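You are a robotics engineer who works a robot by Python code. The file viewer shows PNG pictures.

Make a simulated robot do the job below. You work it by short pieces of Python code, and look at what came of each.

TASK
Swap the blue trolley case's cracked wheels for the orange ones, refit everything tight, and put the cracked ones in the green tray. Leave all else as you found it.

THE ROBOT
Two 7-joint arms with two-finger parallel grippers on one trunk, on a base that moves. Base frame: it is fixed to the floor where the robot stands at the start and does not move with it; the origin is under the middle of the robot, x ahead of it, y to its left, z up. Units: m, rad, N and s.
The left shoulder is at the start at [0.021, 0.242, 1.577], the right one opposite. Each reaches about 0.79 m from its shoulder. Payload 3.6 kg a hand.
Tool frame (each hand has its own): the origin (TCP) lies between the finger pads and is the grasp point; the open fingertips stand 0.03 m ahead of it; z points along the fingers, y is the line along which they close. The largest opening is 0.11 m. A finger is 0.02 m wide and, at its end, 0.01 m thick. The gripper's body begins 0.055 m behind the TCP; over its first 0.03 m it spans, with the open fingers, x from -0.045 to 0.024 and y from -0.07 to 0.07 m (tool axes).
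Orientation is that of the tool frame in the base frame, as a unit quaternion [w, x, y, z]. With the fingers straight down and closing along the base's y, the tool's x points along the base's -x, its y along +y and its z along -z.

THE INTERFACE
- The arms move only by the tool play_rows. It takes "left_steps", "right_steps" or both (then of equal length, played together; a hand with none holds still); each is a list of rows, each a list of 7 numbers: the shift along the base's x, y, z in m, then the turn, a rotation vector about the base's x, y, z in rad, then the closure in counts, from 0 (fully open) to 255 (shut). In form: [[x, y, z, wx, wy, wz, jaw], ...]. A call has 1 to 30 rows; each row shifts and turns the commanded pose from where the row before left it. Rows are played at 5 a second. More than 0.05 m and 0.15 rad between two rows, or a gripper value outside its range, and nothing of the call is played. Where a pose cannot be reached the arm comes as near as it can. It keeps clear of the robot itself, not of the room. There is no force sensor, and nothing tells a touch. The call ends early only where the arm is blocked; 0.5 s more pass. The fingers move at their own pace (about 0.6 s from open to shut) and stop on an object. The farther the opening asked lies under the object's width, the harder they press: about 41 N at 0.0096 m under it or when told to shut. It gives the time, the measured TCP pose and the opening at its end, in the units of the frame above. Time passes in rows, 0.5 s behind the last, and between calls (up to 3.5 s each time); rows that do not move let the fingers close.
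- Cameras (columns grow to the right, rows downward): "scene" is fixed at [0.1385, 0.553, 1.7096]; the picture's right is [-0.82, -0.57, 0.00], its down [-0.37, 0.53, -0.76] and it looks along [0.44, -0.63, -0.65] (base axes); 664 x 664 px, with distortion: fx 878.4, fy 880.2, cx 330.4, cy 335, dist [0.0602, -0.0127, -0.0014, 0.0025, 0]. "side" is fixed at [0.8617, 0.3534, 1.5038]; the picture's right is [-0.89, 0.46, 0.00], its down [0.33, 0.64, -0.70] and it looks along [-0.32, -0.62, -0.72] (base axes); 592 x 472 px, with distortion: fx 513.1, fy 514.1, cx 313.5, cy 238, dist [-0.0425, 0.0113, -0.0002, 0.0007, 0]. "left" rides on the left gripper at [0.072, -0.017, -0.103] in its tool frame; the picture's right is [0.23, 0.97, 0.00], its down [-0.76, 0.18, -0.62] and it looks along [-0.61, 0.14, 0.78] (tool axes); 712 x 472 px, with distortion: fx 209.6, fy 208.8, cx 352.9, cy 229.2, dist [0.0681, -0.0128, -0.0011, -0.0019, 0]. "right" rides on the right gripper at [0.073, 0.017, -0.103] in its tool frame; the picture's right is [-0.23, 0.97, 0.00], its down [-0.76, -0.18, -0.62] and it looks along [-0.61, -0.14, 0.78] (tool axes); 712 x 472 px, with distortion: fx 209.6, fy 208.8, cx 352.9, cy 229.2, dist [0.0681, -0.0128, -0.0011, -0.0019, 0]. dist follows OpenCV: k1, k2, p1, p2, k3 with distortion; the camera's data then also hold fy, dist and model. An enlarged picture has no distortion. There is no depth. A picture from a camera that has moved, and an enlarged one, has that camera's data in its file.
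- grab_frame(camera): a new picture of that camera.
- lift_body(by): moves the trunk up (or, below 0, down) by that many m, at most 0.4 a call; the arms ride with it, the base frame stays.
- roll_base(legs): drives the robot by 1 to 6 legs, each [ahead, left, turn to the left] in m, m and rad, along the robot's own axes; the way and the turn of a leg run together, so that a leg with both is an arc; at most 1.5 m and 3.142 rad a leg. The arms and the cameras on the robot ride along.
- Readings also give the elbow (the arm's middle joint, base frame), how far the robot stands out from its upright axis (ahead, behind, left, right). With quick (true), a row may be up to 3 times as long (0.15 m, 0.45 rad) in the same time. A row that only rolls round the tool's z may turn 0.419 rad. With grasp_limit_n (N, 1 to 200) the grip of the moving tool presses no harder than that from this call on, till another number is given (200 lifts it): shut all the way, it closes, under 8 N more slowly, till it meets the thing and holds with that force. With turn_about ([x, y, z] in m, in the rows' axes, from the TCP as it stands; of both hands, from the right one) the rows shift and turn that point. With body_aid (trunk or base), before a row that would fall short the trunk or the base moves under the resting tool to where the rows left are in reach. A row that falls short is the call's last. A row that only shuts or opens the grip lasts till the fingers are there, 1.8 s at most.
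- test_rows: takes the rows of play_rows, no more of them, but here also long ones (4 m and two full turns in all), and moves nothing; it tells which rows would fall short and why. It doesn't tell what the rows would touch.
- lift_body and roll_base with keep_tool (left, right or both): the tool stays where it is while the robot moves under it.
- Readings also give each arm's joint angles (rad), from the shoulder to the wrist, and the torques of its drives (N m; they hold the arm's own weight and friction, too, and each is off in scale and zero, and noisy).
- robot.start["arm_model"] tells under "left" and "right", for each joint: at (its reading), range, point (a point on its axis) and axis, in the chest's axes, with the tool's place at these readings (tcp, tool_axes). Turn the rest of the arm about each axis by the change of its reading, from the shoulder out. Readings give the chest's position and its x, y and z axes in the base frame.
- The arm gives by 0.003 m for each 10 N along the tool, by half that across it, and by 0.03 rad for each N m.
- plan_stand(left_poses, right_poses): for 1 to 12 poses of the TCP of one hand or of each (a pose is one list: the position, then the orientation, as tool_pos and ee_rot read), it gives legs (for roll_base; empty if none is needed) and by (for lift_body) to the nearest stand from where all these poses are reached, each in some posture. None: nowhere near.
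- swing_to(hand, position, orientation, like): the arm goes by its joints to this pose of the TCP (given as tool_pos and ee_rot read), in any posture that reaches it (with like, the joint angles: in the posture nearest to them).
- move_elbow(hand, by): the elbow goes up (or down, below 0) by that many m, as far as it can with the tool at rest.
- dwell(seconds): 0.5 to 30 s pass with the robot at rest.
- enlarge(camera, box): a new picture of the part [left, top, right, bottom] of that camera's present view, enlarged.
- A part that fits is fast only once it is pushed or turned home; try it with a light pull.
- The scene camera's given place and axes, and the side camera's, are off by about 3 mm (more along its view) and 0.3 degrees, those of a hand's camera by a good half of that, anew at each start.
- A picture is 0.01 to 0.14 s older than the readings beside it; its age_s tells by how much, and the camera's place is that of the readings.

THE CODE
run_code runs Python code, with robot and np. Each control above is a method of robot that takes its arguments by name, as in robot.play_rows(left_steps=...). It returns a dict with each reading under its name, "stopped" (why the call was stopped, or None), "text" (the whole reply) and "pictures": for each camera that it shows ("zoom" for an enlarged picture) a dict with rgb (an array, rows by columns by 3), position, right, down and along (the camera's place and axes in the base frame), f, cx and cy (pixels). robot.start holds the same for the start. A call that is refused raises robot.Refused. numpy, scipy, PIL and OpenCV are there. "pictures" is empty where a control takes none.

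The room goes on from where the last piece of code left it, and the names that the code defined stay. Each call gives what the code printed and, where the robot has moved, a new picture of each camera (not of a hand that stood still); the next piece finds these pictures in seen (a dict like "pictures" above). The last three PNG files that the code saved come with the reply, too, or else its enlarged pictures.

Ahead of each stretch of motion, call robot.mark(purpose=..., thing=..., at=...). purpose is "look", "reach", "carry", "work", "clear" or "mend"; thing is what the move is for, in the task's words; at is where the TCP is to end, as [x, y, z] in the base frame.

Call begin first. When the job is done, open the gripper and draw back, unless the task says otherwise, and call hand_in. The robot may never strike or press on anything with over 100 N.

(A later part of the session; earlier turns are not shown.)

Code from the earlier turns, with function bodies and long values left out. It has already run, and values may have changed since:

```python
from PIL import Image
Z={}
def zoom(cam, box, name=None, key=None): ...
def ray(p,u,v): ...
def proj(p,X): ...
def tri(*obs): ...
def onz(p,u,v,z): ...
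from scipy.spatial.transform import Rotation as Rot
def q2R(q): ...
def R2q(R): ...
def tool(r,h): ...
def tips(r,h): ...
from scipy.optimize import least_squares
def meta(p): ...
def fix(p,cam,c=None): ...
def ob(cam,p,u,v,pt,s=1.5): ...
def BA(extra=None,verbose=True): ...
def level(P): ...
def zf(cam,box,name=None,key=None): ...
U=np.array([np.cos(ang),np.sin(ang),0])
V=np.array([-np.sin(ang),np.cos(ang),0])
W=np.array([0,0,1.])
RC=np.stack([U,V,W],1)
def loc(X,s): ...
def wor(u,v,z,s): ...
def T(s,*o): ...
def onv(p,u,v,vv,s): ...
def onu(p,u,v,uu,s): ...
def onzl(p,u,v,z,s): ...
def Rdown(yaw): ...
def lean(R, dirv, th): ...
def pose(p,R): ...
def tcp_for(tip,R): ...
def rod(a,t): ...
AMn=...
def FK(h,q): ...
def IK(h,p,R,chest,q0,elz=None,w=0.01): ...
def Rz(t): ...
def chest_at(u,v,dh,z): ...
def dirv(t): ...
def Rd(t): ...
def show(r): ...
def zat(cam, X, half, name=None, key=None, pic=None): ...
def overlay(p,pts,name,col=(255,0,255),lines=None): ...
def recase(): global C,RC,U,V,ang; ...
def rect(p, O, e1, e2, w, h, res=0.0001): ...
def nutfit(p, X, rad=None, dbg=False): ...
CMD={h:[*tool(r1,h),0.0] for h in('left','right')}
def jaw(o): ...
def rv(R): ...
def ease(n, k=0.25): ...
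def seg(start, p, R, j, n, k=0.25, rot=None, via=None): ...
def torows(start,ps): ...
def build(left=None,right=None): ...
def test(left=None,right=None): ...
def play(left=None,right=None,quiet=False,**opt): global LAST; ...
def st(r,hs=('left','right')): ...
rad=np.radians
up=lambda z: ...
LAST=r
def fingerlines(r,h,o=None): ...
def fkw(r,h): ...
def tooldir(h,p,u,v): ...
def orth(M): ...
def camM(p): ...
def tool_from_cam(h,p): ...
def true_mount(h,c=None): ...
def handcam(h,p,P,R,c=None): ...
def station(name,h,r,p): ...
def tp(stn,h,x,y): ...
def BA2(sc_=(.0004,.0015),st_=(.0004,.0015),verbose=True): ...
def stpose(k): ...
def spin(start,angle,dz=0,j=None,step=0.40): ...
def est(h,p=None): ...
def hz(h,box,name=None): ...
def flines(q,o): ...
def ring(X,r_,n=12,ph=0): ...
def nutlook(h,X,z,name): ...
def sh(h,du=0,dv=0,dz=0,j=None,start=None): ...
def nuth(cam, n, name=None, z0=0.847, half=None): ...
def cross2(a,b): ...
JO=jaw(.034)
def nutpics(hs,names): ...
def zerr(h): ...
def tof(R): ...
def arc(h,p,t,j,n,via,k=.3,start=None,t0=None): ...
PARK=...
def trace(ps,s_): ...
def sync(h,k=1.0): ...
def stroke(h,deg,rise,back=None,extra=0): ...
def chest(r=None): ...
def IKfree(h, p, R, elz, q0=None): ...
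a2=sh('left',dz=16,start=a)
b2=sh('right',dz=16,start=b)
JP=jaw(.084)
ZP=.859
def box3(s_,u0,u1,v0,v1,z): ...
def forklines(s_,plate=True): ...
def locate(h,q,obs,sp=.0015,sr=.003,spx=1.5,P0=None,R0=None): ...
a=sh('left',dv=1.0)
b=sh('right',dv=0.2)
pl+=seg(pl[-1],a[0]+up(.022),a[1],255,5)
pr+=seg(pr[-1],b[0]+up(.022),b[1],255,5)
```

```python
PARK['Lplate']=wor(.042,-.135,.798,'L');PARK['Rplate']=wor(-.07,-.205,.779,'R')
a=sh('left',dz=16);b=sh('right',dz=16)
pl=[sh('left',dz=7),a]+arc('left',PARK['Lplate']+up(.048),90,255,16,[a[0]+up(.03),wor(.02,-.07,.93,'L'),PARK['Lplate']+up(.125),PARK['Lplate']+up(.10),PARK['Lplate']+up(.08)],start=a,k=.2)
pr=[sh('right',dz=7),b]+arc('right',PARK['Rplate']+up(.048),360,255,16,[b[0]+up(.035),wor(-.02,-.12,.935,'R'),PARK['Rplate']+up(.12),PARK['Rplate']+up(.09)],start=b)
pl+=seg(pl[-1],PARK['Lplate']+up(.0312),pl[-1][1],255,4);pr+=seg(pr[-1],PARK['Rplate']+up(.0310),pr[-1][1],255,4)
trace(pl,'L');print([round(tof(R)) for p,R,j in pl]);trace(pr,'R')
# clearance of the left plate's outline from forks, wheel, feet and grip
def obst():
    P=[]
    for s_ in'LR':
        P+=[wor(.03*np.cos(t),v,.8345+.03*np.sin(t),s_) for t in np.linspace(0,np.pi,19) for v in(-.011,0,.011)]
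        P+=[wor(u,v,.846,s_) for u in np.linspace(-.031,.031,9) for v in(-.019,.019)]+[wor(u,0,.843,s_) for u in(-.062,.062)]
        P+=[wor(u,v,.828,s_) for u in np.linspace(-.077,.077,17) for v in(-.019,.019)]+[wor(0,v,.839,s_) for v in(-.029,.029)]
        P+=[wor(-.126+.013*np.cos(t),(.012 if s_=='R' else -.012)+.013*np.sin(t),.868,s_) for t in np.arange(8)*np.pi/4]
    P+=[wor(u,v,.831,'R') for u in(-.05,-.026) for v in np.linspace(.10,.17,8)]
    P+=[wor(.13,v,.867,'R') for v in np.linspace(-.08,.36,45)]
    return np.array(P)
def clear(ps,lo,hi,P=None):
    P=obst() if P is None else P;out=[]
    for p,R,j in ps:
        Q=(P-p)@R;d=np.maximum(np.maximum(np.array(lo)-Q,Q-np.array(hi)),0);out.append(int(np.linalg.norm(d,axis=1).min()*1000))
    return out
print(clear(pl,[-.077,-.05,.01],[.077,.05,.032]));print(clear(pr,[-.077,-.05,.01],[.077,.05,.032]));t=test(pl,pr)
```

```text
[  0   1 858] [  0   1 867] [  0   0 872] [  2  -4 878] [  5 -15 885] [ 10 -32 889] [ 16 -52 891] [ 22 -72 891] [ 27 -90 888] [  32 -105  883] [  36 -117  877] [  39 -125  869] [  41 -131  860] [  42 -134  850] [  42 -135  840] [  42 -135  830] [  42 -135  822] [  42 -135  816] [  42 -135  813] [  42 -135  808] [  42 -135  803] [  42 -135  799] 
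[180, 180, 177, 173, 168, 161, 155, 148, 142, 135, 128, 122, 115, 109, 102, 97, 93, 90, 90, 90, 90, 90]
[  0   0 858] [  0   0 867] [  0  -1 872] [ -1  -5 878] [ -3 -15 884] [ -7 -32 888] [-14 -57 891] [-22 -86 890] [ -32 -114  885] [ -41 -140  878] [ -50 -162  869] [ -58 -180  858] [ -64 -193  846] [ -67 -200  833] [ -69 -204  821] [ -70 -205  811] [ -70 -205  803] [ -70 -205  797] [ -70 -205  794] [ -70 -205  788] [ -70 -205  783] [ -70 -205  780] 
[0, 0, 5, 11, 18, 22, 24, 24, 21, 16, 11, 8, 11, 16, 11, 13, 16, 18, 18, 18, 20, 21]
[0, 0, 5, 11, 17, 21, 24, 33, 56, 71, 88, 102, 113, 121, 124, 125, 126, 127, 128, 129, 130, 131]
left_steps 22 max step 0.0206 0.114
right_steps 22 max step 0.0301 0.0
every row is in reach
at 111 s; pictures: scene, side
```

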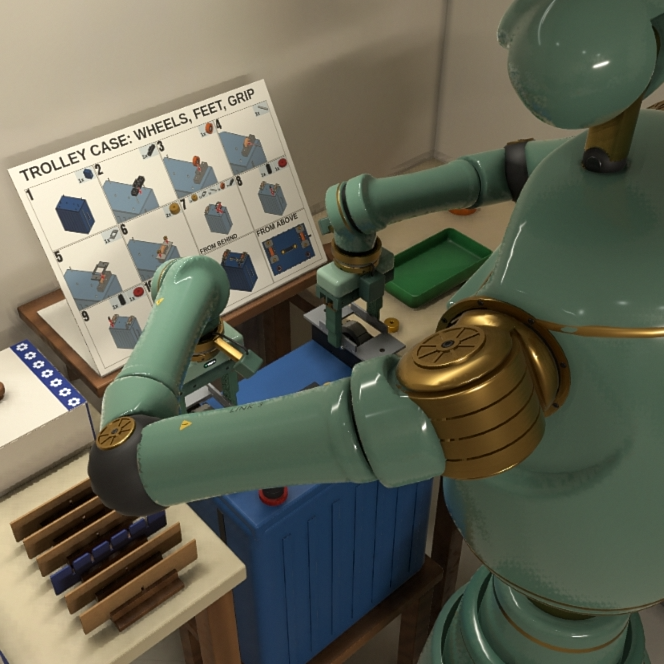

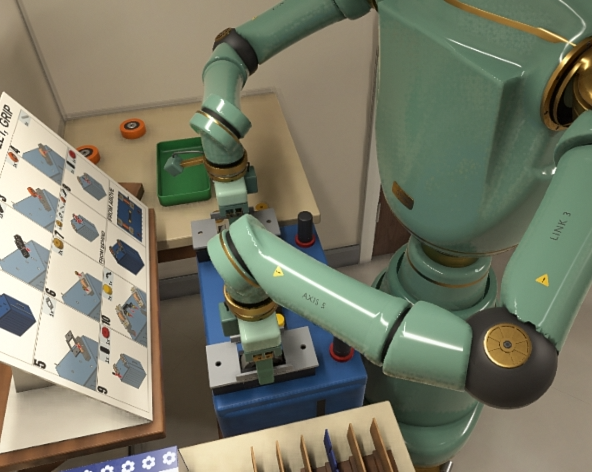

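```python
robot.mark(purpose='carry',thing="the keeper plates, set aside",at=list(map(float,pl[-1][0])))
r=play(pl,pr);TT={'left':90.,'right':360.}
zat('side',wor(0,0,.83,'L'),60,'a.png','fL');zat('side',wor(0,0,.83,'R'),50,'b.png','fR');zat('side',PARK['Rplate'],60,'c.png')
```

```text
t=115.5 left tip[L] [  41.2 -135.3  799.7] err [-0.8 -0.3  0.5] rot [-0. -0. -4.] open 0.0672 
    q [1.127, 0.068, -1.333, 1.222, 1.571, -1.869, -0.127] tq [14.29, -2.9, 5.44, 2.99, -0.12, 0.0, -0.23] elb [-166.  333. 1049.]
t=115.5 right tip[R] [ -69.7 -204.3  784.1] err [0.1 0.7 4.1] rot [ 1. -6. -1.] open 0.0669 
    q [0.534, 1.241, -1.077, 2.236, 1.356, -1.539, -1.449] tq [3.99, 6.22, 2.85, 2.61, -0.11, 0.25, -0.12] elb [-183. -453. 1102.]
at 116 s; pictures: scene, right, left, side, a.png, b.png, c.png
```

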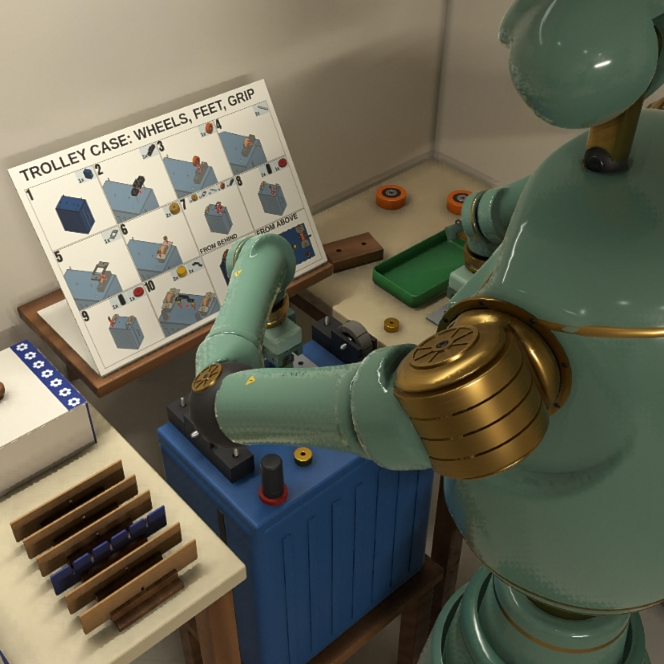

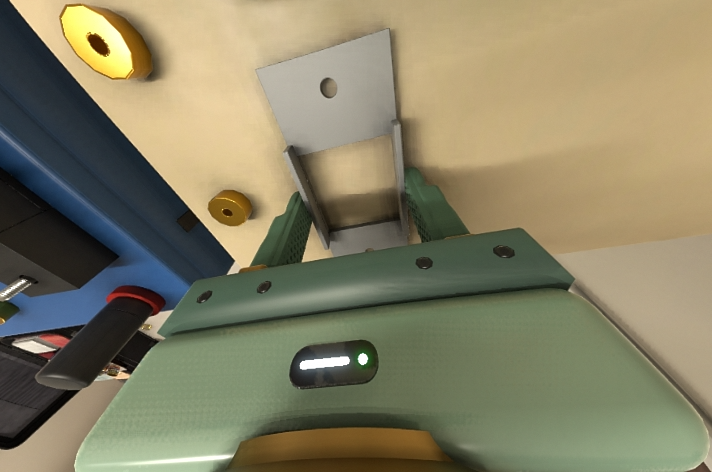

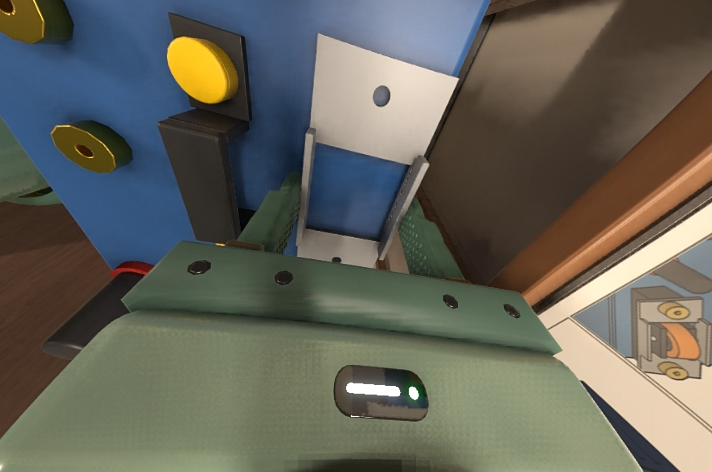

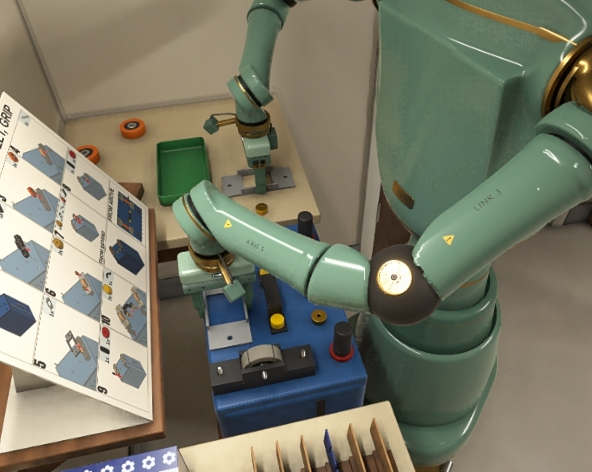

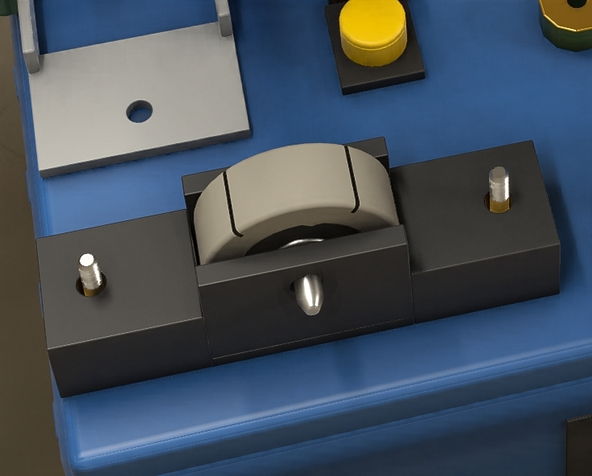

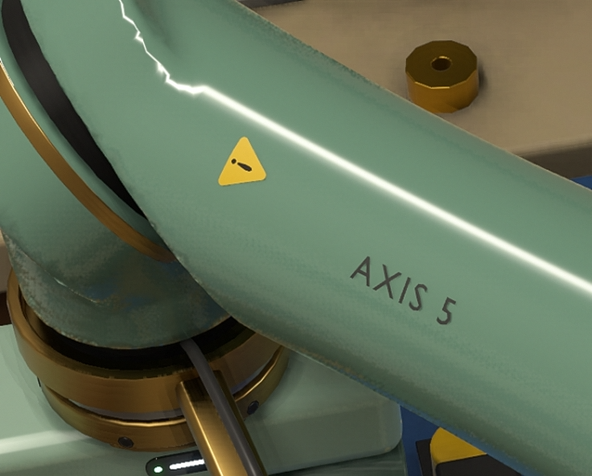

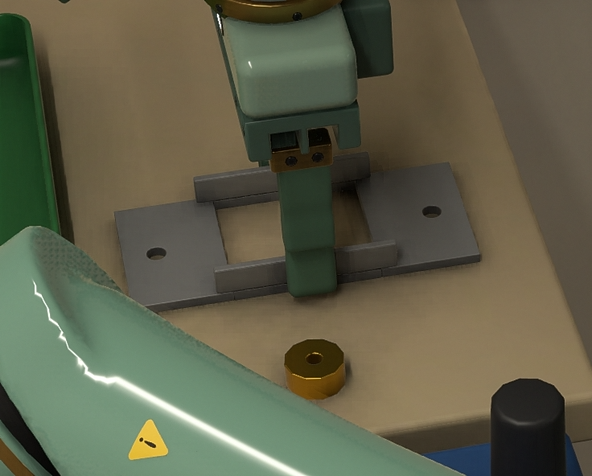

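```python
def circ(Xc,r_,e1,e2,n=32): return [Xc+r_*(np.cos(t)*e1+np.sin(t)*e2) for t in np.linspace(0,2*np.pi,n+1)]
p=zat('side',wor(0,.02,.835,'L'),20,None,'pinL');p2=zat('scene',wor(0,.02,.835,'L'),20,None,'pinL2');p3=zat('scene',wor(0,.02,.835,'R'),30,None,'pinR2')
L=lambda s_:forklines(s_,False)+[circ(wor(0,.0186,.8345,s_),.004,U,W),circ(wor(0,.029,.8345,s_),.002,U,W)]
overlay(p,[],'a.png',lines=L('L'));overlay(p2,[],'b.png',lines=L('L'));overlay(p3,[],'c.png',lines=L('R'))
for f,pp in(('a.png',p),('b.png',p2)):
    Image.fromarray(np.hstack([pp['rgb'],np.array(Image.open(f))])).save(f)
```

```text
at 116 s; pictures: c.png, a.png, b.png
```

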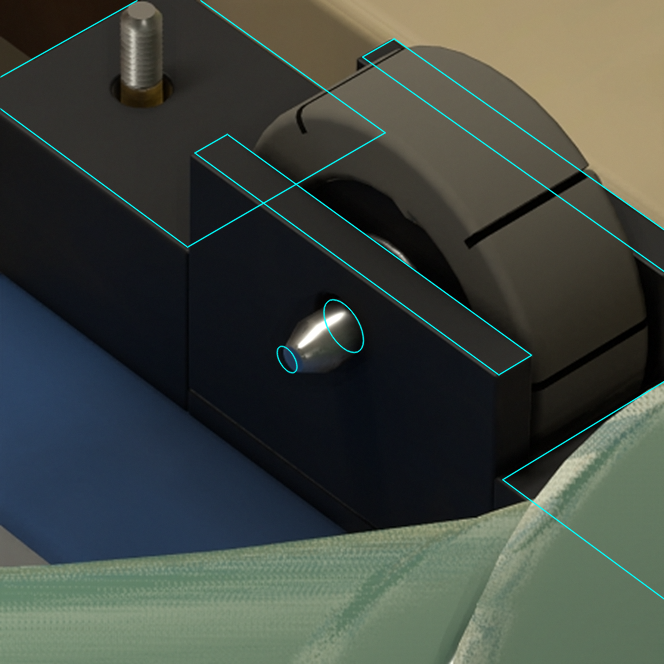

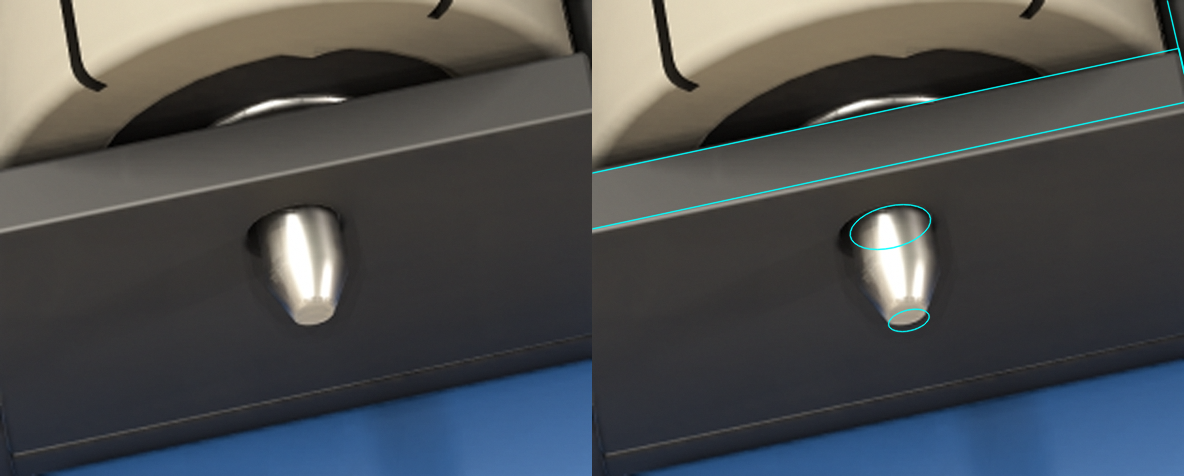

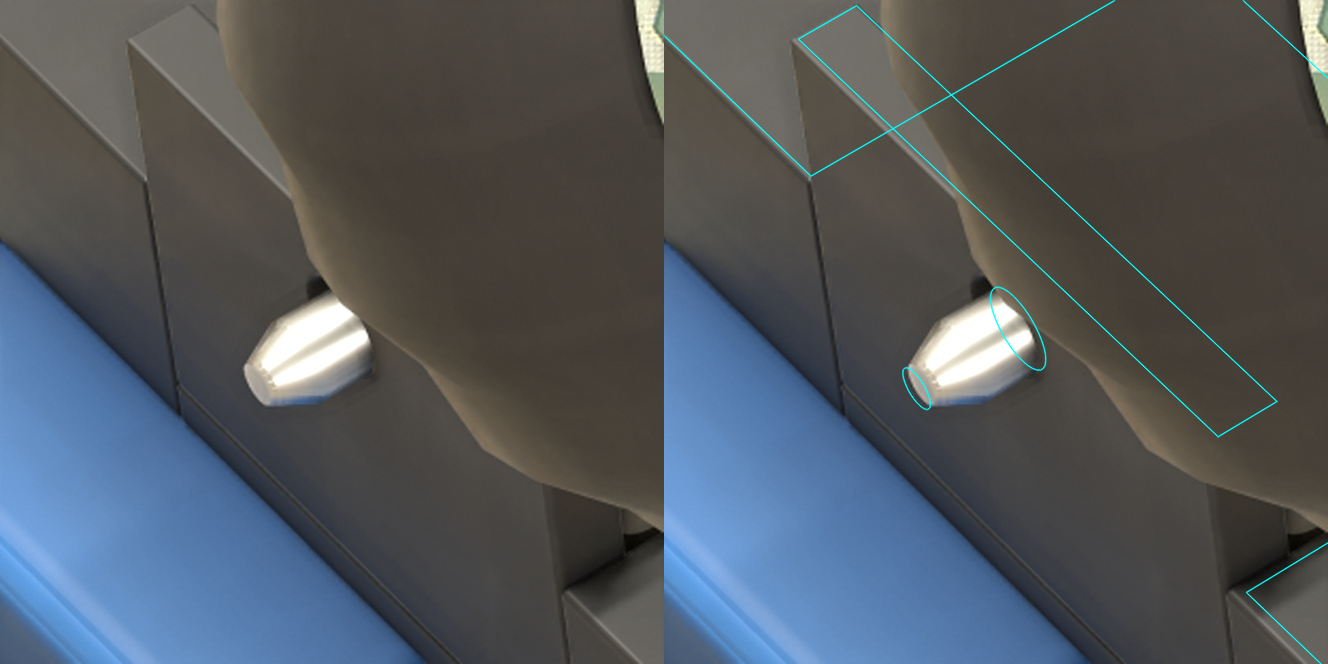

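```python
sync('left',.5)
P,R=est('right');print(((P-CMD['right'][0])@RC*1000).round(1))
CMD['right'][0]=CMD['right'][0]+up(.0015)
ROLD=lean(Rd(0),-U,rad(30))
def tipat(u,v,z,s_,R): return wor(u,v,z,s_)-R[:,2]*.03
a=sh('left',j=jaw(.078));b=sh('right',j=jaw(.08))
a2=sh('left',dz=22,start=a);b2=sh('right',dz=22,start=b)
JPIN=jaw(.02);RP=Rd(rad(90))
pl=[a,sh('left',dz=9,start=a),a2]+seg(a2,tipat(0,.036,.848,'L',RP),RP,JPIN,15,k=.3,via=[a2[0]+up(.08),wor(.02,-.07,.94,'L'),wor(0,.036,.945,'L'),wor(0,.036,.925,'L')])
pl+=seg(pl[-1],tipat(0,.033,.8265,'L',RP),RP,JPIN,4)
pr=[b,sh('right',dz=9,start=b),b2]+seg(b2,tipat(-.02,-.145,.905,'L',ROLD),ROLD,jaw(.038),19,k=.3,via=[b2[0]+up(.12),wor(-.05,-.12,.96,'R')])
trace(pl,'L');trace(pr,'R');print(clear(pl,[-.011,-.025,-.02],[.011,.025,.03]));print(clear(pr,[-.011,-.055,-.05],[.011,.055,.03]))
t=test(pl,pr)
x=seg(pr[-1],tipat(.004,0,.885,'L',ROLD),ROLD,jaw(.038),3);x+=seg(x[-1],tipat(.004,0,.853,'L',ROLD),ROLD,jaw(.038),2)
y=seg(pl[-1],tipat(0,.15,.84,'L',RP),RP,JPIN,2)
t=test(pl[::2]+[pl[-1]]+y,pr[::2]+[pr[-1]]*3+x)
```

```text
[-0.1  1.   4.1]
[  42 -135  799] [  42 -135  808] [  42 -135  821] [  41 -134  833] [  41 -131  848] [  38 -124  864] [  35 -111  879] [ 29 -90 891] [ 23 -66 899] [ 17 -41 903] [ 11 -18 903] [  7   3 900] [  4  18 894] [  1  29 885] [  0  34 875] [  0  36 864] [  0  36 855] [  0  36 848] [  0  35 844] [  0  34 837] [  0  34 831] [  0  33 826] 
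[ -70 -205  782] [ -70 -205  790] [ -70 -205  804] [ -70 -205  812] [ -69 -204  823] [ -68 -203  835] [ -67 -199  849] [ -65 -194  863] [ -62 -185  877] [ -59 -174  889] [ -56 -159  899] [ -52 -142  906] [ -48 -121  912] [-45 -97 915] [-40 -69 917] [-36 -38 917] [-32  -4 916] [-29  28 914] [-26  59 912] [-23  85 909] [-21 108 907] [-20 125 905] 
[42, 42, 42, 42, 45, 51, 59, 67, 55, 42, 38, 35, 29, 21, 15, 13, 10, 6, 4, 0, 0, 0]
[131, 131, 131, 130, 130, 128, 126, 123, 117, 110, 102, 92, 80, 68, 61, 60, 57, 54, 50, 50, 60, 68]
left_steps 22 max step 0.0258 0.0
right_steps 22 max step 0.0341 0.035
right hand would fall short: row 10, 11, 12 (row 10: joint 4 at its end (1 is at the shoulder); short by 0.009 m and 0.017 rad; another posture of the arm reaches the last pose; with body_aid the robot looks for a place from which the rows are in reach)
left_steps 19 max step 0.0589 0.0
right_steps 19 max step 0.0654 0.07
right hand would fall short: row 6, 7, 8 (row 6: joint 4 at its end (1 is at the shoulder); short by 0.023 m and 0.052 rad; the last pose is in reach with the trunk moved by -0.2 m; with body_aid the robot looks for a place from which the rows are in reach)
at 116 s; pictures: scene, side
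```

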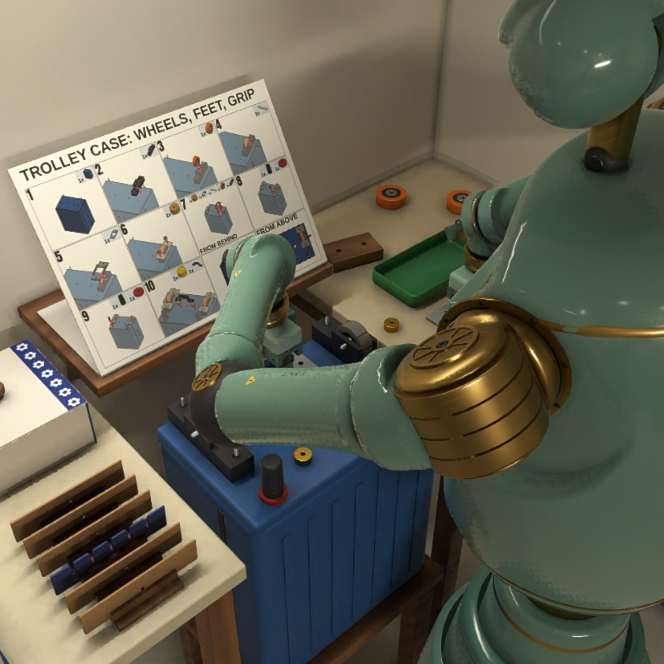

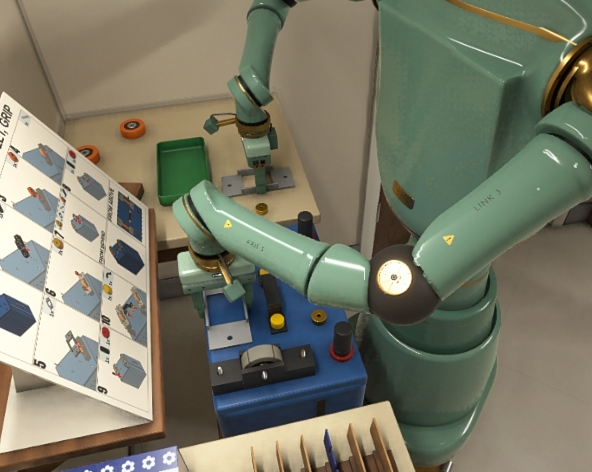

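```python
print((loc(chest()[0]+chest()[1]@AMn['right']['pt'][1],'R')*1000).round())
q0=np.array([1.2,0.,-1.3,1.3,1.7,-2.,-1.])
for s_ in'LR':
  for ln in(-15,0,15,30):
    R=lean(Rd(0),-U,rad(ln))
    for elz in(1.04,1.14):
        q,e,el=IKfree('right',tipat(0,0,.852,s_,R),R,elz,q0);print(s_,ln,q.round(2),round(e,4),(loc(el,'R')*1000).round())
for s_ in'LR':
    R=lean(Rd(rad(270)),-V,rad(45))
    for elz in(1.0,1.14):
        q,e,el=IKfree('right',tipat(0,0,.846,s_,R),R,elz,np.array([1.2,0.4,-1.3,1.5,1.7,-1.,0.]));print('new',s_,q.round(2),round(e,4),(loc(el,'R')*1000).round())
```

```text
[-310. -191. 1210.]
L -15 [ 1.39 -0.35 -1.57  0.58  2.1  -1.75 -1.44] 0.0116 [ -81.    5. 1125.]
L -15 [ 1.39 -0.35 -1.57  0.58  2.1  -1.75 -1.44] 0.0116 [ -81.    5. 1125.]
L 0 [ 1.18 -0.35 -1.17  0.83  1.47 -1.98 -1.19] 0.0 [ -98.   -2. 1078.]
L 0 [ 1.3  -0.32 -1.43  0.83  1.69 -1.82 -1.19] 0.0 [ -81.   -6. 1103.]
L 15 [ 0.99 -0.35 -1.09  1.07  1.08 -2.11 -1.07] 0.0 [-125.   -9. 1034.]
L 15 [ 1.32 -0.28 -1.59  1.07  1.51 -1.8  -0.95] 0.0 [ -74.  -16. 1102.]
L 30 [ 0.89 -0.34 -1.19  1.19  0.8  -2.11 -0.99] 0.0 [-143.  -16. 1011.]
L 30 [ 1.34 -0.3  -1.74  1.19  1.34 -1.84 -0.72] 0.0 [ -77.  -11. 1102.]
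R -15 [ 0.88  0.45 -0.92  1.71  2.1  -2.49 -0.93] 0.0 [ -77. -251. 1010.]
R -15 [ 1.3   0.59 -1.5   1.71  2.06 -1.84 -1.21] 0.0 [ -27. -274. 1104.]
R 0 [ 0.87  0.52 -1.01  1.93  1.79 -2.34 -0.91] 0.0 [ -82. -271. 1011.]
R 0 [ 1.3   0.63 -1.54  1.93  1.76 -1.8  -1.02] 0.0 [ -31. -286. 1105.]
R 15 [ 0.86  0.56 -1.15  2.1   1.47 -2.27 -0.84] 0.0 [ -86. -283. 1012.]
R 15 [ 1.31  0.62 -1.65  2.1   1.47 -1.84 -0.78] 0.0 [ -31. -285. 1105.]
R 30 [ 0.88  0.58 -1.35  2.21  1.15 -2.26 -0.71] 0.0 [ -87. -287. 1012.]
R 30 [ 1.33  0.57 -1.83  2.21  1.22 -1.98 -0.5 ] 0.0 [ -26. -270. 1104.]
new L [ 0.78  0.1  -0.99  1.48  1.21 -1.2  -0.06] 0.0 [-112. -150.  971.]
new L [ 1.36  0.21 -1.8   1.48  1.34 -0.55  0.21] 0.0 [ -19. -157. 1099.]
new R [ 0.34  0.78 -0.56  1.99  1.63 -1.26 -0.39] 0.0 [-188. -375.  987.]
new R [ 1.17  1.05 -1.65  1.99  1.67 -0.56 -0.45] 0.0 [ -99. -402. 1117.]
at 116 s; pictures: none, as the robot has not moved
```

```python
for ln in(15,8,22):
    ROLD=lean(Rd(0),-U,rad(ln))
    pr=[b,sh('right',dz=9,start=b),b2]+seg(b2,tipat(0,-.145,.905,'L',ROLD),ROLD,jaw(.038),19,k=.3,via=[b2[0]+up(.11),wor(0,-.12,.95,'R')])
    x=seg(pr[-1],tipat(.002,0,.885,'L',ROLD),ROLD,jaw(.038),3);x+=seg(x[-1],tipat(.002,0,.851,'L',ROLD),ROLD,jaw(.038),2)
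    print(ln);t=test(pl[::2]+[pl[-1]]+y,pr[::2]+[pr[-1]]*3+x)
```

```text
15
left_steps 19 max step 0.0589 0.0
right_steps 19 max step 0.0657 0.035
every row is in reach
8
left_steps 19 max step 0.0589 0.0
right_steps 19 max step 0.0659 0.019
every row is in reach
22
left_steps 19 max step 0.0589 0.0
right_steps 19 max step 0.0656 0.051
every row is in reach
at 116 s; pictures: scene, side
```

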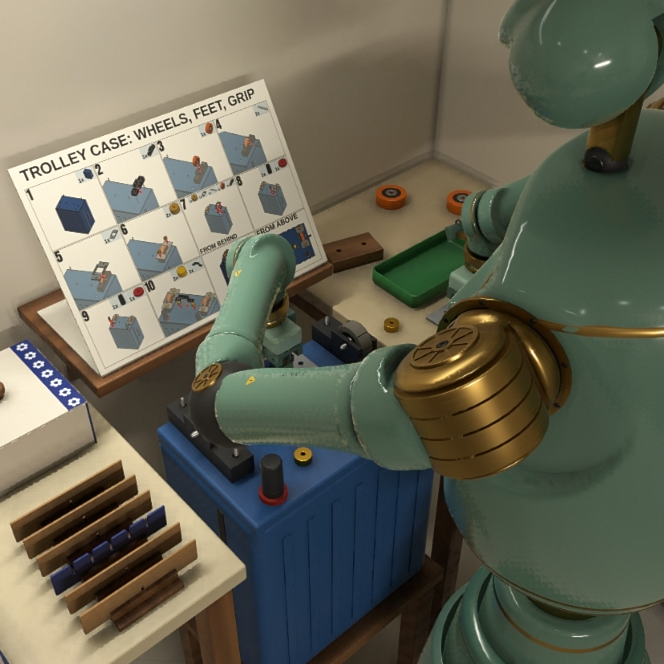

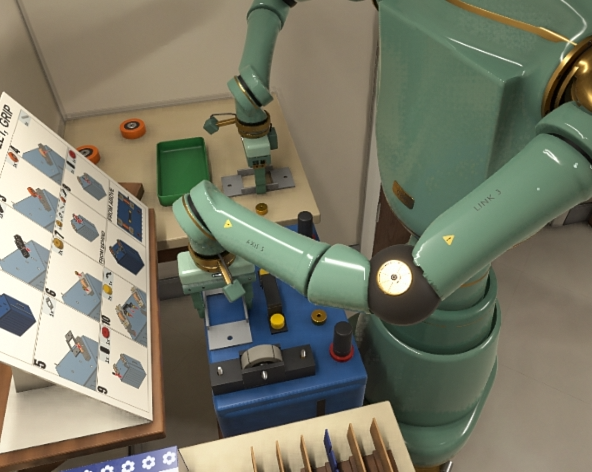

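```python
ROLD=lean(Rd(0),-U,rad(15))
pr=[b,sh('right',dz=9,start=b),b2]+seg(b2,tipat(0,-.145,.905,'L',ROLD),ROLD,jaw(.038),19,k=.3,via=[b2[0]+up(.11),wor(0,-.12,.95,'R')])
robot.mark(purpose='reach',thing="the left wheel's axle pin",at=list(map(float,pl[-1][0])))
r=play(pl,pr)
q=hz('left',[253,145,453,278]);Z['lp']=q;overlay(q,[],'a.png',lines=forklines('L',False)+flines(q,LAST['left_opening']))
q=hz('right',[0,0,712,472]);u_,v_=proj(q,wor(0,.02,.835,'L'))[0];print(u_,v_)
p=zat('scene',wor(0,.02,.835,'L'),40);overlay(p,[],'b.png',lines=L('L'))
p=zat('side',wor(0,.02,.835,'L'),50);overlay(p,[],'c.png',lines=L('L'))
```

```text
t=120.8 left tip[L] [  0.4  32.3 825.7] err [ 0.4 -0.8 -0.8] rot [ 2. -1. -2.] open 0.02 
    q [1.07, 0.557, -1.199, 1.62, 1.682, -1.953, -0.223] tq [13.81, 1.1, 6.1, 2.51, -0.06, -0.05, -0.22] elb [-232.  474. 1052.]
t=120.8 right tip[R] [ -0.1 125.6 903.1] err [-0.2  0.1 -1.9] rot [1. 1. 1.] open 0.0425 
    q [1.183, 0.199, -1.321, 1.817, 1.702, -2.335, -0.606] tq [14.33, -1.29, 5.89, 3.34, -0.08, -0.26, -0.18] elb [ -37. -155. 1061.]
201.58887775177456 206.39060654382584
at 121 s; pictures: scene, right, left, side, a.png, b.png, c.png
```

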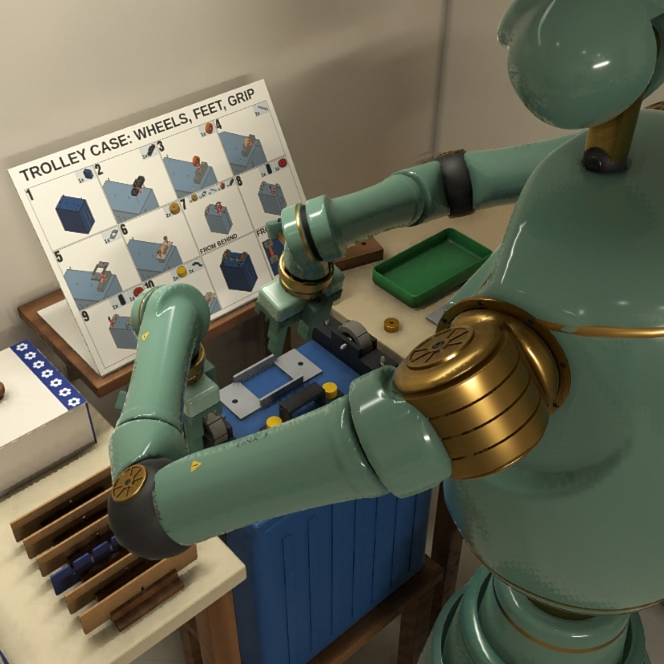

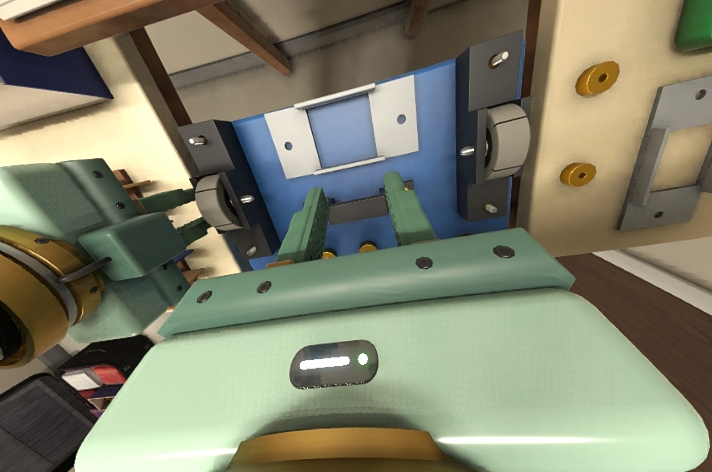

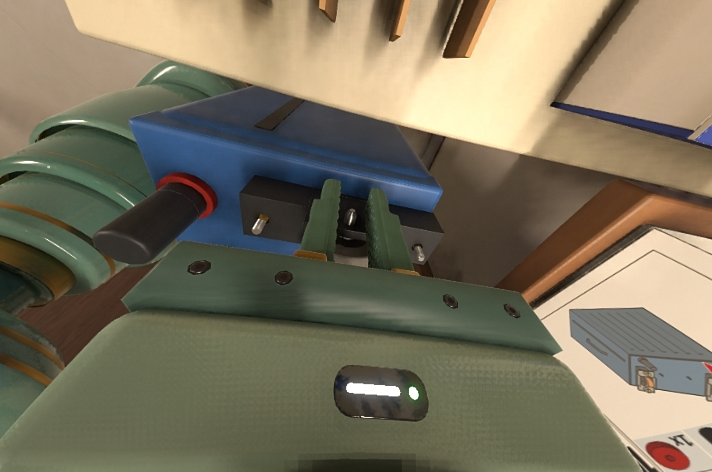

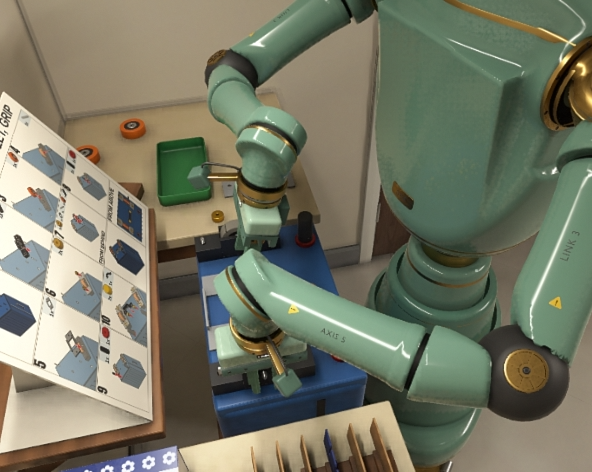

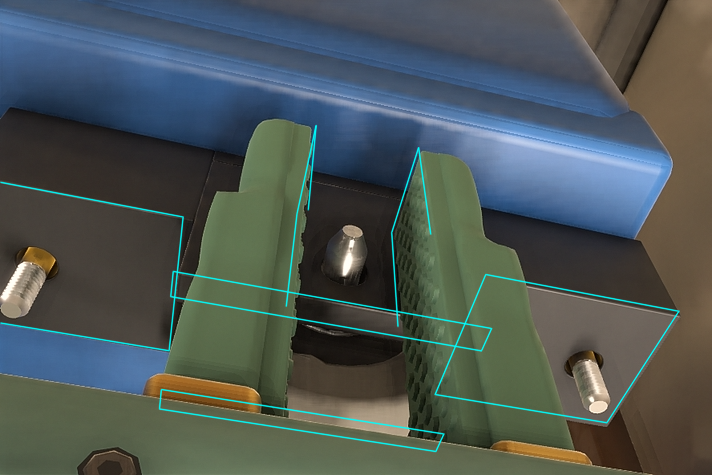

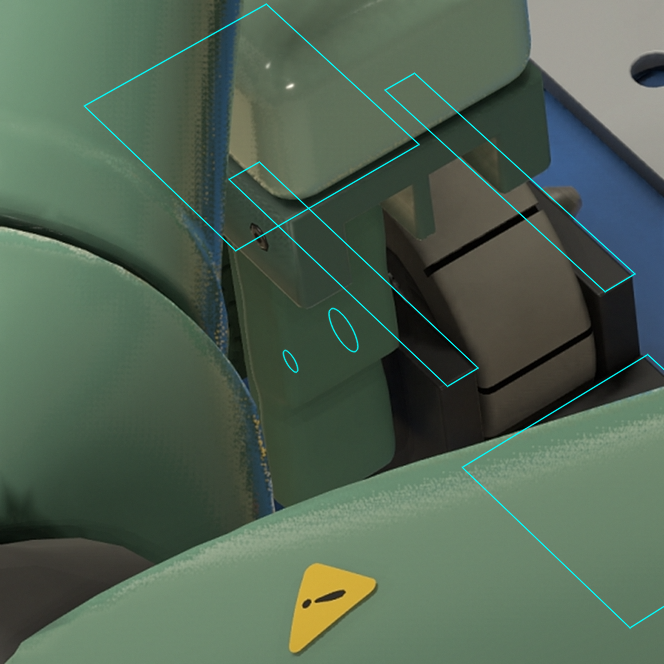

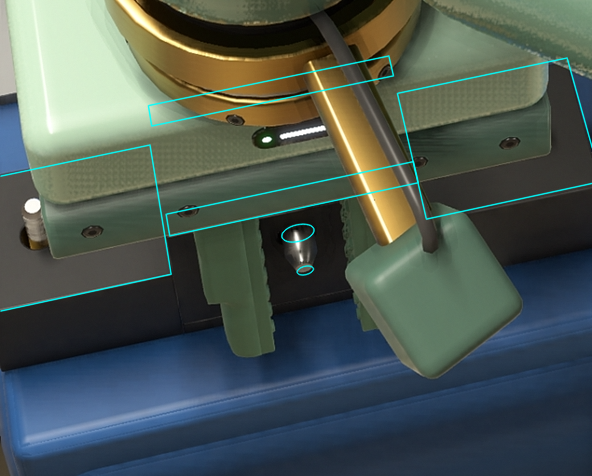

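```python
fL=Z['fL']
print([onzl(fL,*p,.828,'L') for p in[(48,347),(36,238),(561,243),(533,141)]],[onzl(fL,*p,.8428,'L') for p in[(87,260),(499,171)]])
print('cheek',[onzl(fL,*p,.846,'L') for p in[(198,286),(408,243),(182,176),(386,137)]])
print('pin tip',T('L',(Z['pinL'],314,314),(Z['pinL2'],258,384)))
print('hole L/R edge',onv(Z['pinL'],247,238,.019,'L'),onv(Z['pinL'],343,226,.019,'L'),'top',onv(Z['pinL'],295,205,.019,'L'))
print('cheek far corner',T('L',(fL,198,286),(Z['pinL2'],128,42)),'block',T('L',(fL,201,318),(Z['pinL2'],146,181)),'base',T('L',(fL,212,360),(Z['pinL2'],179,386)))
LM={'Lsf':onz(fL,87,260,.8428),'Lsn':onz(fL,499,171,.8428),'Lb1':onz(fL,48,347,.828),'Lb2':onz(fL,36,238,.828),'Lpin':tri((Z['pinL'],314,314),(Z['pinL2'],258,384))[0]}
c=locate('left',Z['lp'],[(LM['Lsn'],13,304),(LM['Lsf'],598,406),(LM['Lpin'],351,232),(LM['Lb1'],678,313),(LM['Lb2'],609,425)])
print('tip',loc(c['P']+.03*c['R'][:,2],'L')*1000)
```

```text
[array([ 77. ,  17.6, 828. ]), array([ 76.8, -19.2, 828. ]), array([-76.8,  19.8, 828. ]), array([-76.9, -16.9, 828. ])] [array([ 61.8,   0.9, 842.8]), array([-62.3,   0.1, 842.8])]
cheek [array([ 31.4,  18.8, 846. ]), array([-30.5,  19.4, 846. ]), array([ 30.8, -18.7, 846. ]), array([-31.2, -17.6, 846. ])]
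pin tip (array([  0.1,  28.3, 834.5]), [0.02, 0.02])
hole L/R edge [  5.1  19.  835.1] [ -4.4  19.  833.5] top [  0.   19.  839.4]
cheek far corner (array([ 31.4,  18.6, 845.2]), [0.21, 0.21]) block (array([ 32.3,  18.5, 827.1]), [0.07, 0.07]) base (array([ 31.4,  18.8, 802.1]), [0.0, 0.0])
left vs est [-0.9  1.1  1. ] [-1.   3.3 -0.9] vs CMD [-0.7  0.9  0.1] [ 1.   1.5 -2.9] res [-1.   3.7  1.5 -1.5  2.  -4.8 -0.6  3.  -2.7 -0.2]
tip [ -0.7421  33.9481 826.5718]
at 121 s; pictures: none, as the robot has not moved
```

```python
robot.mark(purpose='work',thing="draw the left axle pin",at=list(map(float,tipat(0,.042,.8265,'L',RP))))
a=sh('left',.5,-3.9)
r=play([sh('left',.3,-2.5),a,a,(a[0],a[1],255)])
PIN={'L':dict(cmd=[x.copy() if hasattr(x,'copy') else x for x in CMD['left']],tcp=tool(LAST,'left'))}
PIN['L']['img0']=hz('left',[253,145,453,278]);PIN['L']['side0']=zat('side',wor(0,.03,.835,'L'),50);PIN['L']['scene0']=zat('scene',wor(0,.02,.835,'L'),40)
r=play(seg(CMD['left'],a[0]+.012*V,a[1],255,4))
q=hz('left',[253,145,453,278]);p1=zat('side',wor(0,.03,.835,'L'),50);p2=zat('scene',wor(0,.02,.835,'L'),40)
Image.fromarray(np.hstack([PIN['L']['img0']['rgb'],q['rgb']])).save('a.png');Image.fromarray(np.hstack([PIN['L']['side0']['rgb'],p1['rgb']])).save('b.png');Image.fromarray(np.hstack([PIN['L']['scene0']['rgb'],p2['rgb']])).save('c.png')
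```

```text
t=122.0 left tip[L] [  0.   29.4 826. ] err [-0.5  0.2 -0.5] rot [ 3. -2. -1.] open 0.0066 
    q [1.073, 0.548, -1.203, 1.618, 1.684, -1.957, -0.213] tq [14.14, 0.06, 6.41, 2.46, -0.06, -0.05, -0.23] elb [-235.  471. 1053.]
t=123.1 left tip[L] [  0.   41.8 827.4] err [-0.5  0.6  0.9] rot [ 3. -2. -1.] open 0.0066 
    q [1.07, 0.572, -1.192, 1.616, 1.686, -1.948, -0.243] tq [13.68, 0.92, 6.51, 2.67, -0.11, -0.03, -0.23] elb [-235.  477. 1055.]
at 123 s; pictures: scene, right, left, side, a.png, b.png, c.png
```

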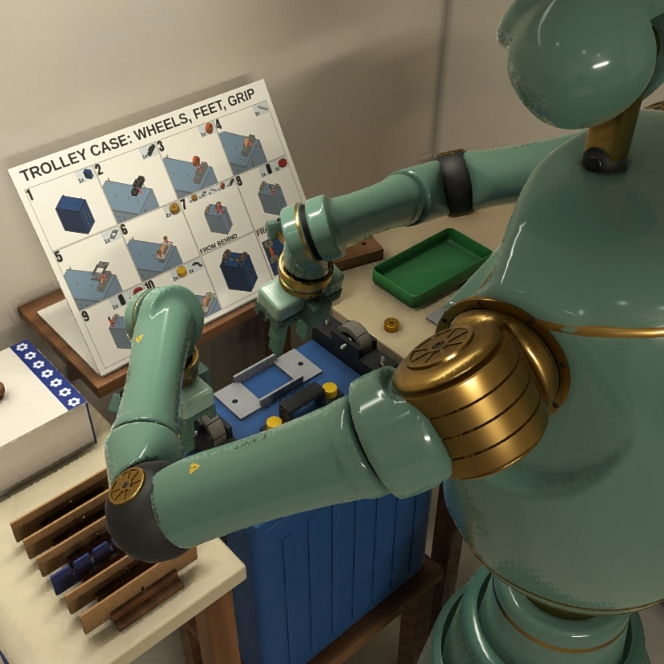

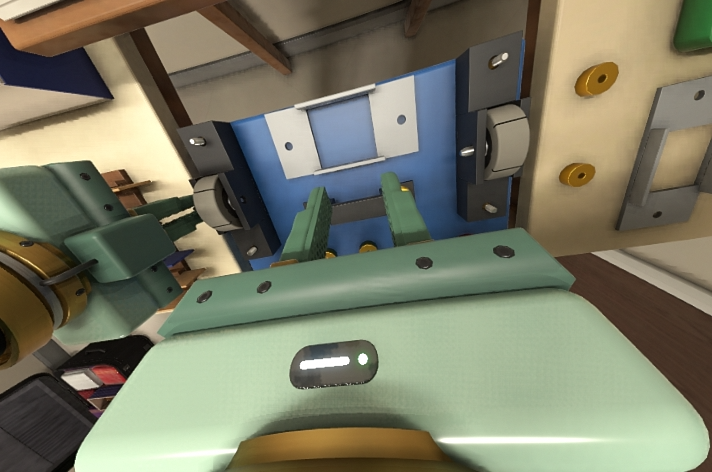

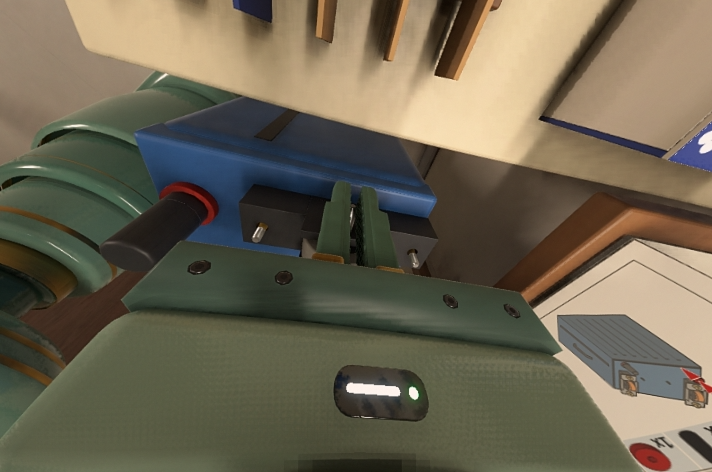

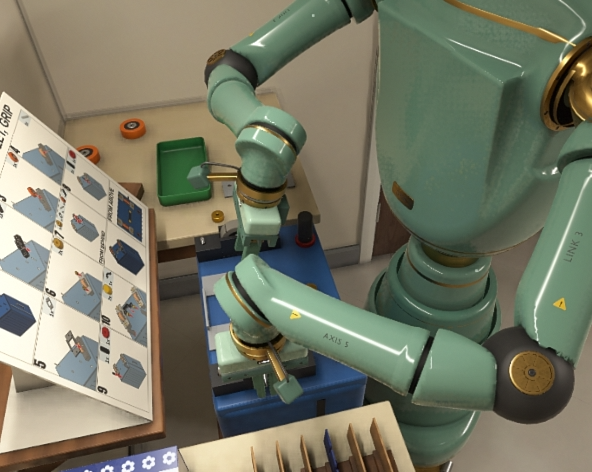

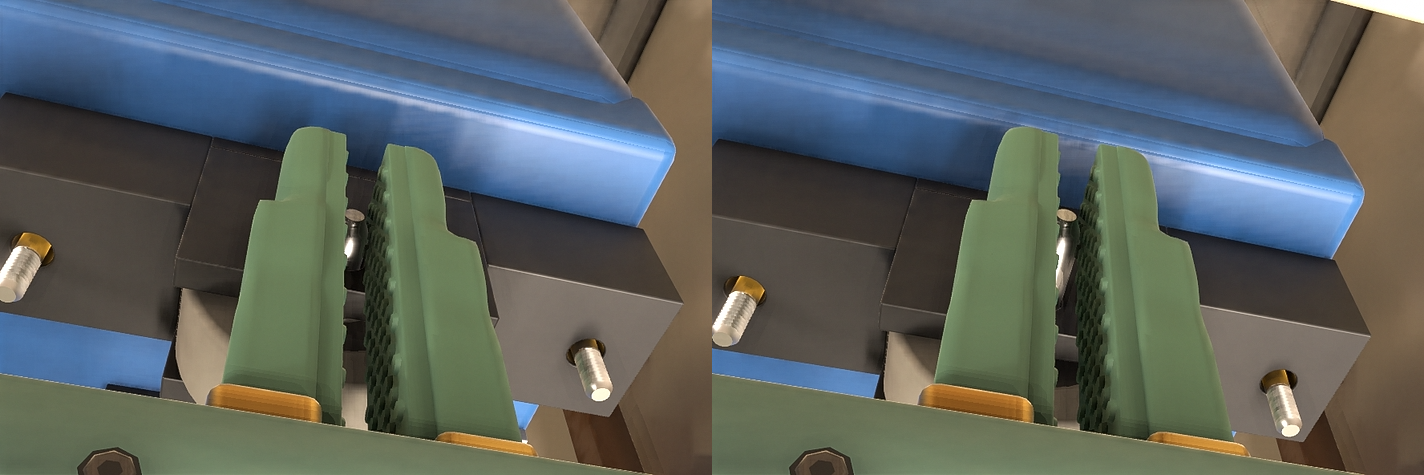

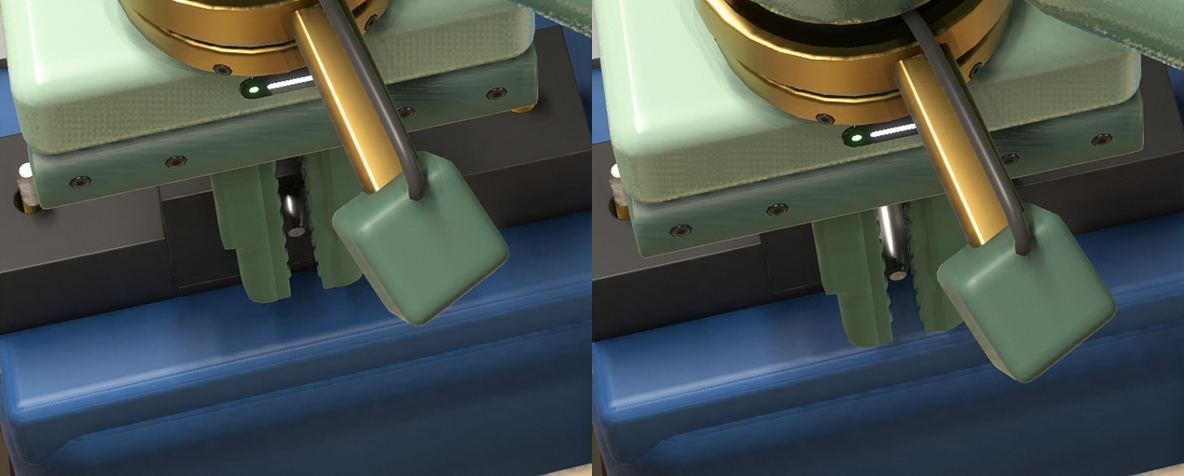

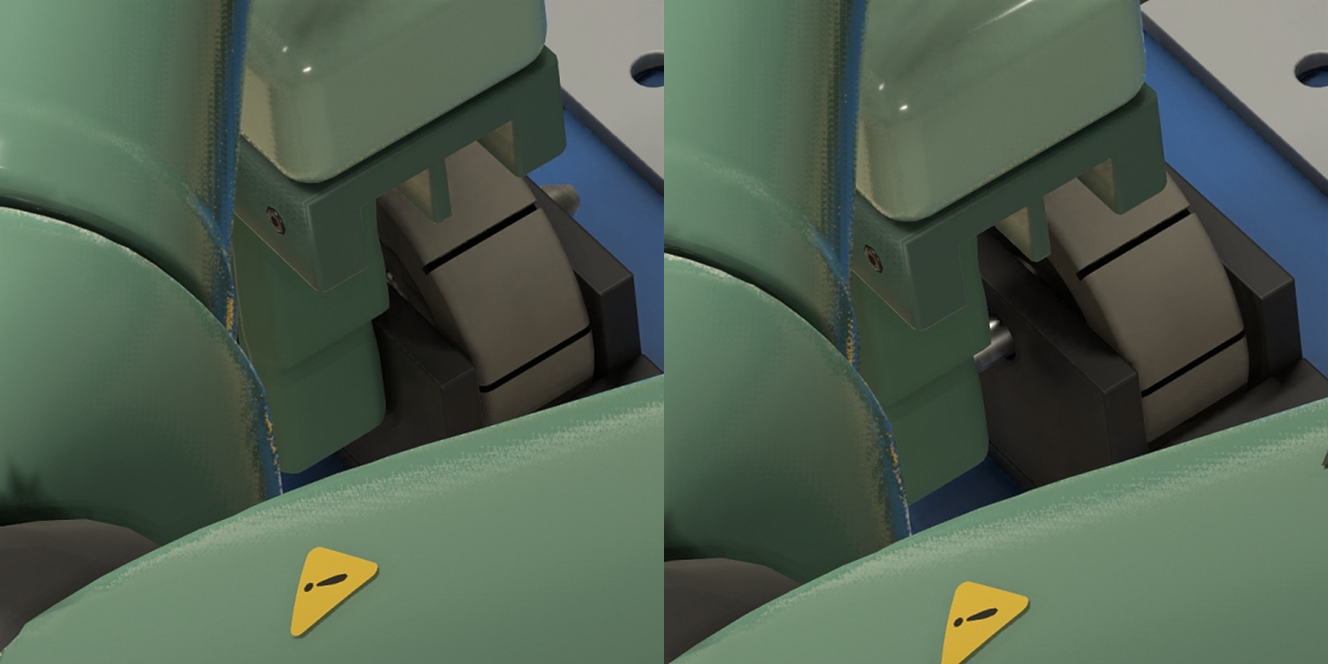

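```python
robot.mark(purpose='work',thing="draw the left axle pin",at=list(map(float,CMD['left'][0]+.041*V)))
r=play(seg(CMD['left'],CMD['left'][0]+.041*V,RP,255,8))
PIN['L']['cmd1']=[CMD['left'][0].copy(),CMD['left'][1].copy(),255];PIN['L']['tcp1']=tool(LAST,'left')
PIN['L']['img1']=q=hz('left',[253,145,453,278],'a.png');PIN['L']['side1']=zat('side',wor(0,.05,.835,'L'),60,'b.png');PIN['L']['scene1']=p=zat('scene',wor(0,.03,.835,'L'),45)
overlay(p,[wor(0,.0245,.8345,'L')],'c.png')
```

```text
t=125.1 left tip[L] [  1.8  81.2 826.6] err [ 1.2 -1.   0.1] rot [ 2. -1. -2.] open 0.0066 
    q [1.058, 0.644, -1.155, 1.59, 1.688, -1.918, -0.356] tq [13.37, 1.89, 6.36, 2.45, -0.06, -0.03, -0.2] elb [-254.  494. 1058.]
at 125 s; pictures: scene, left, side, a.png, b.png, c.png
```

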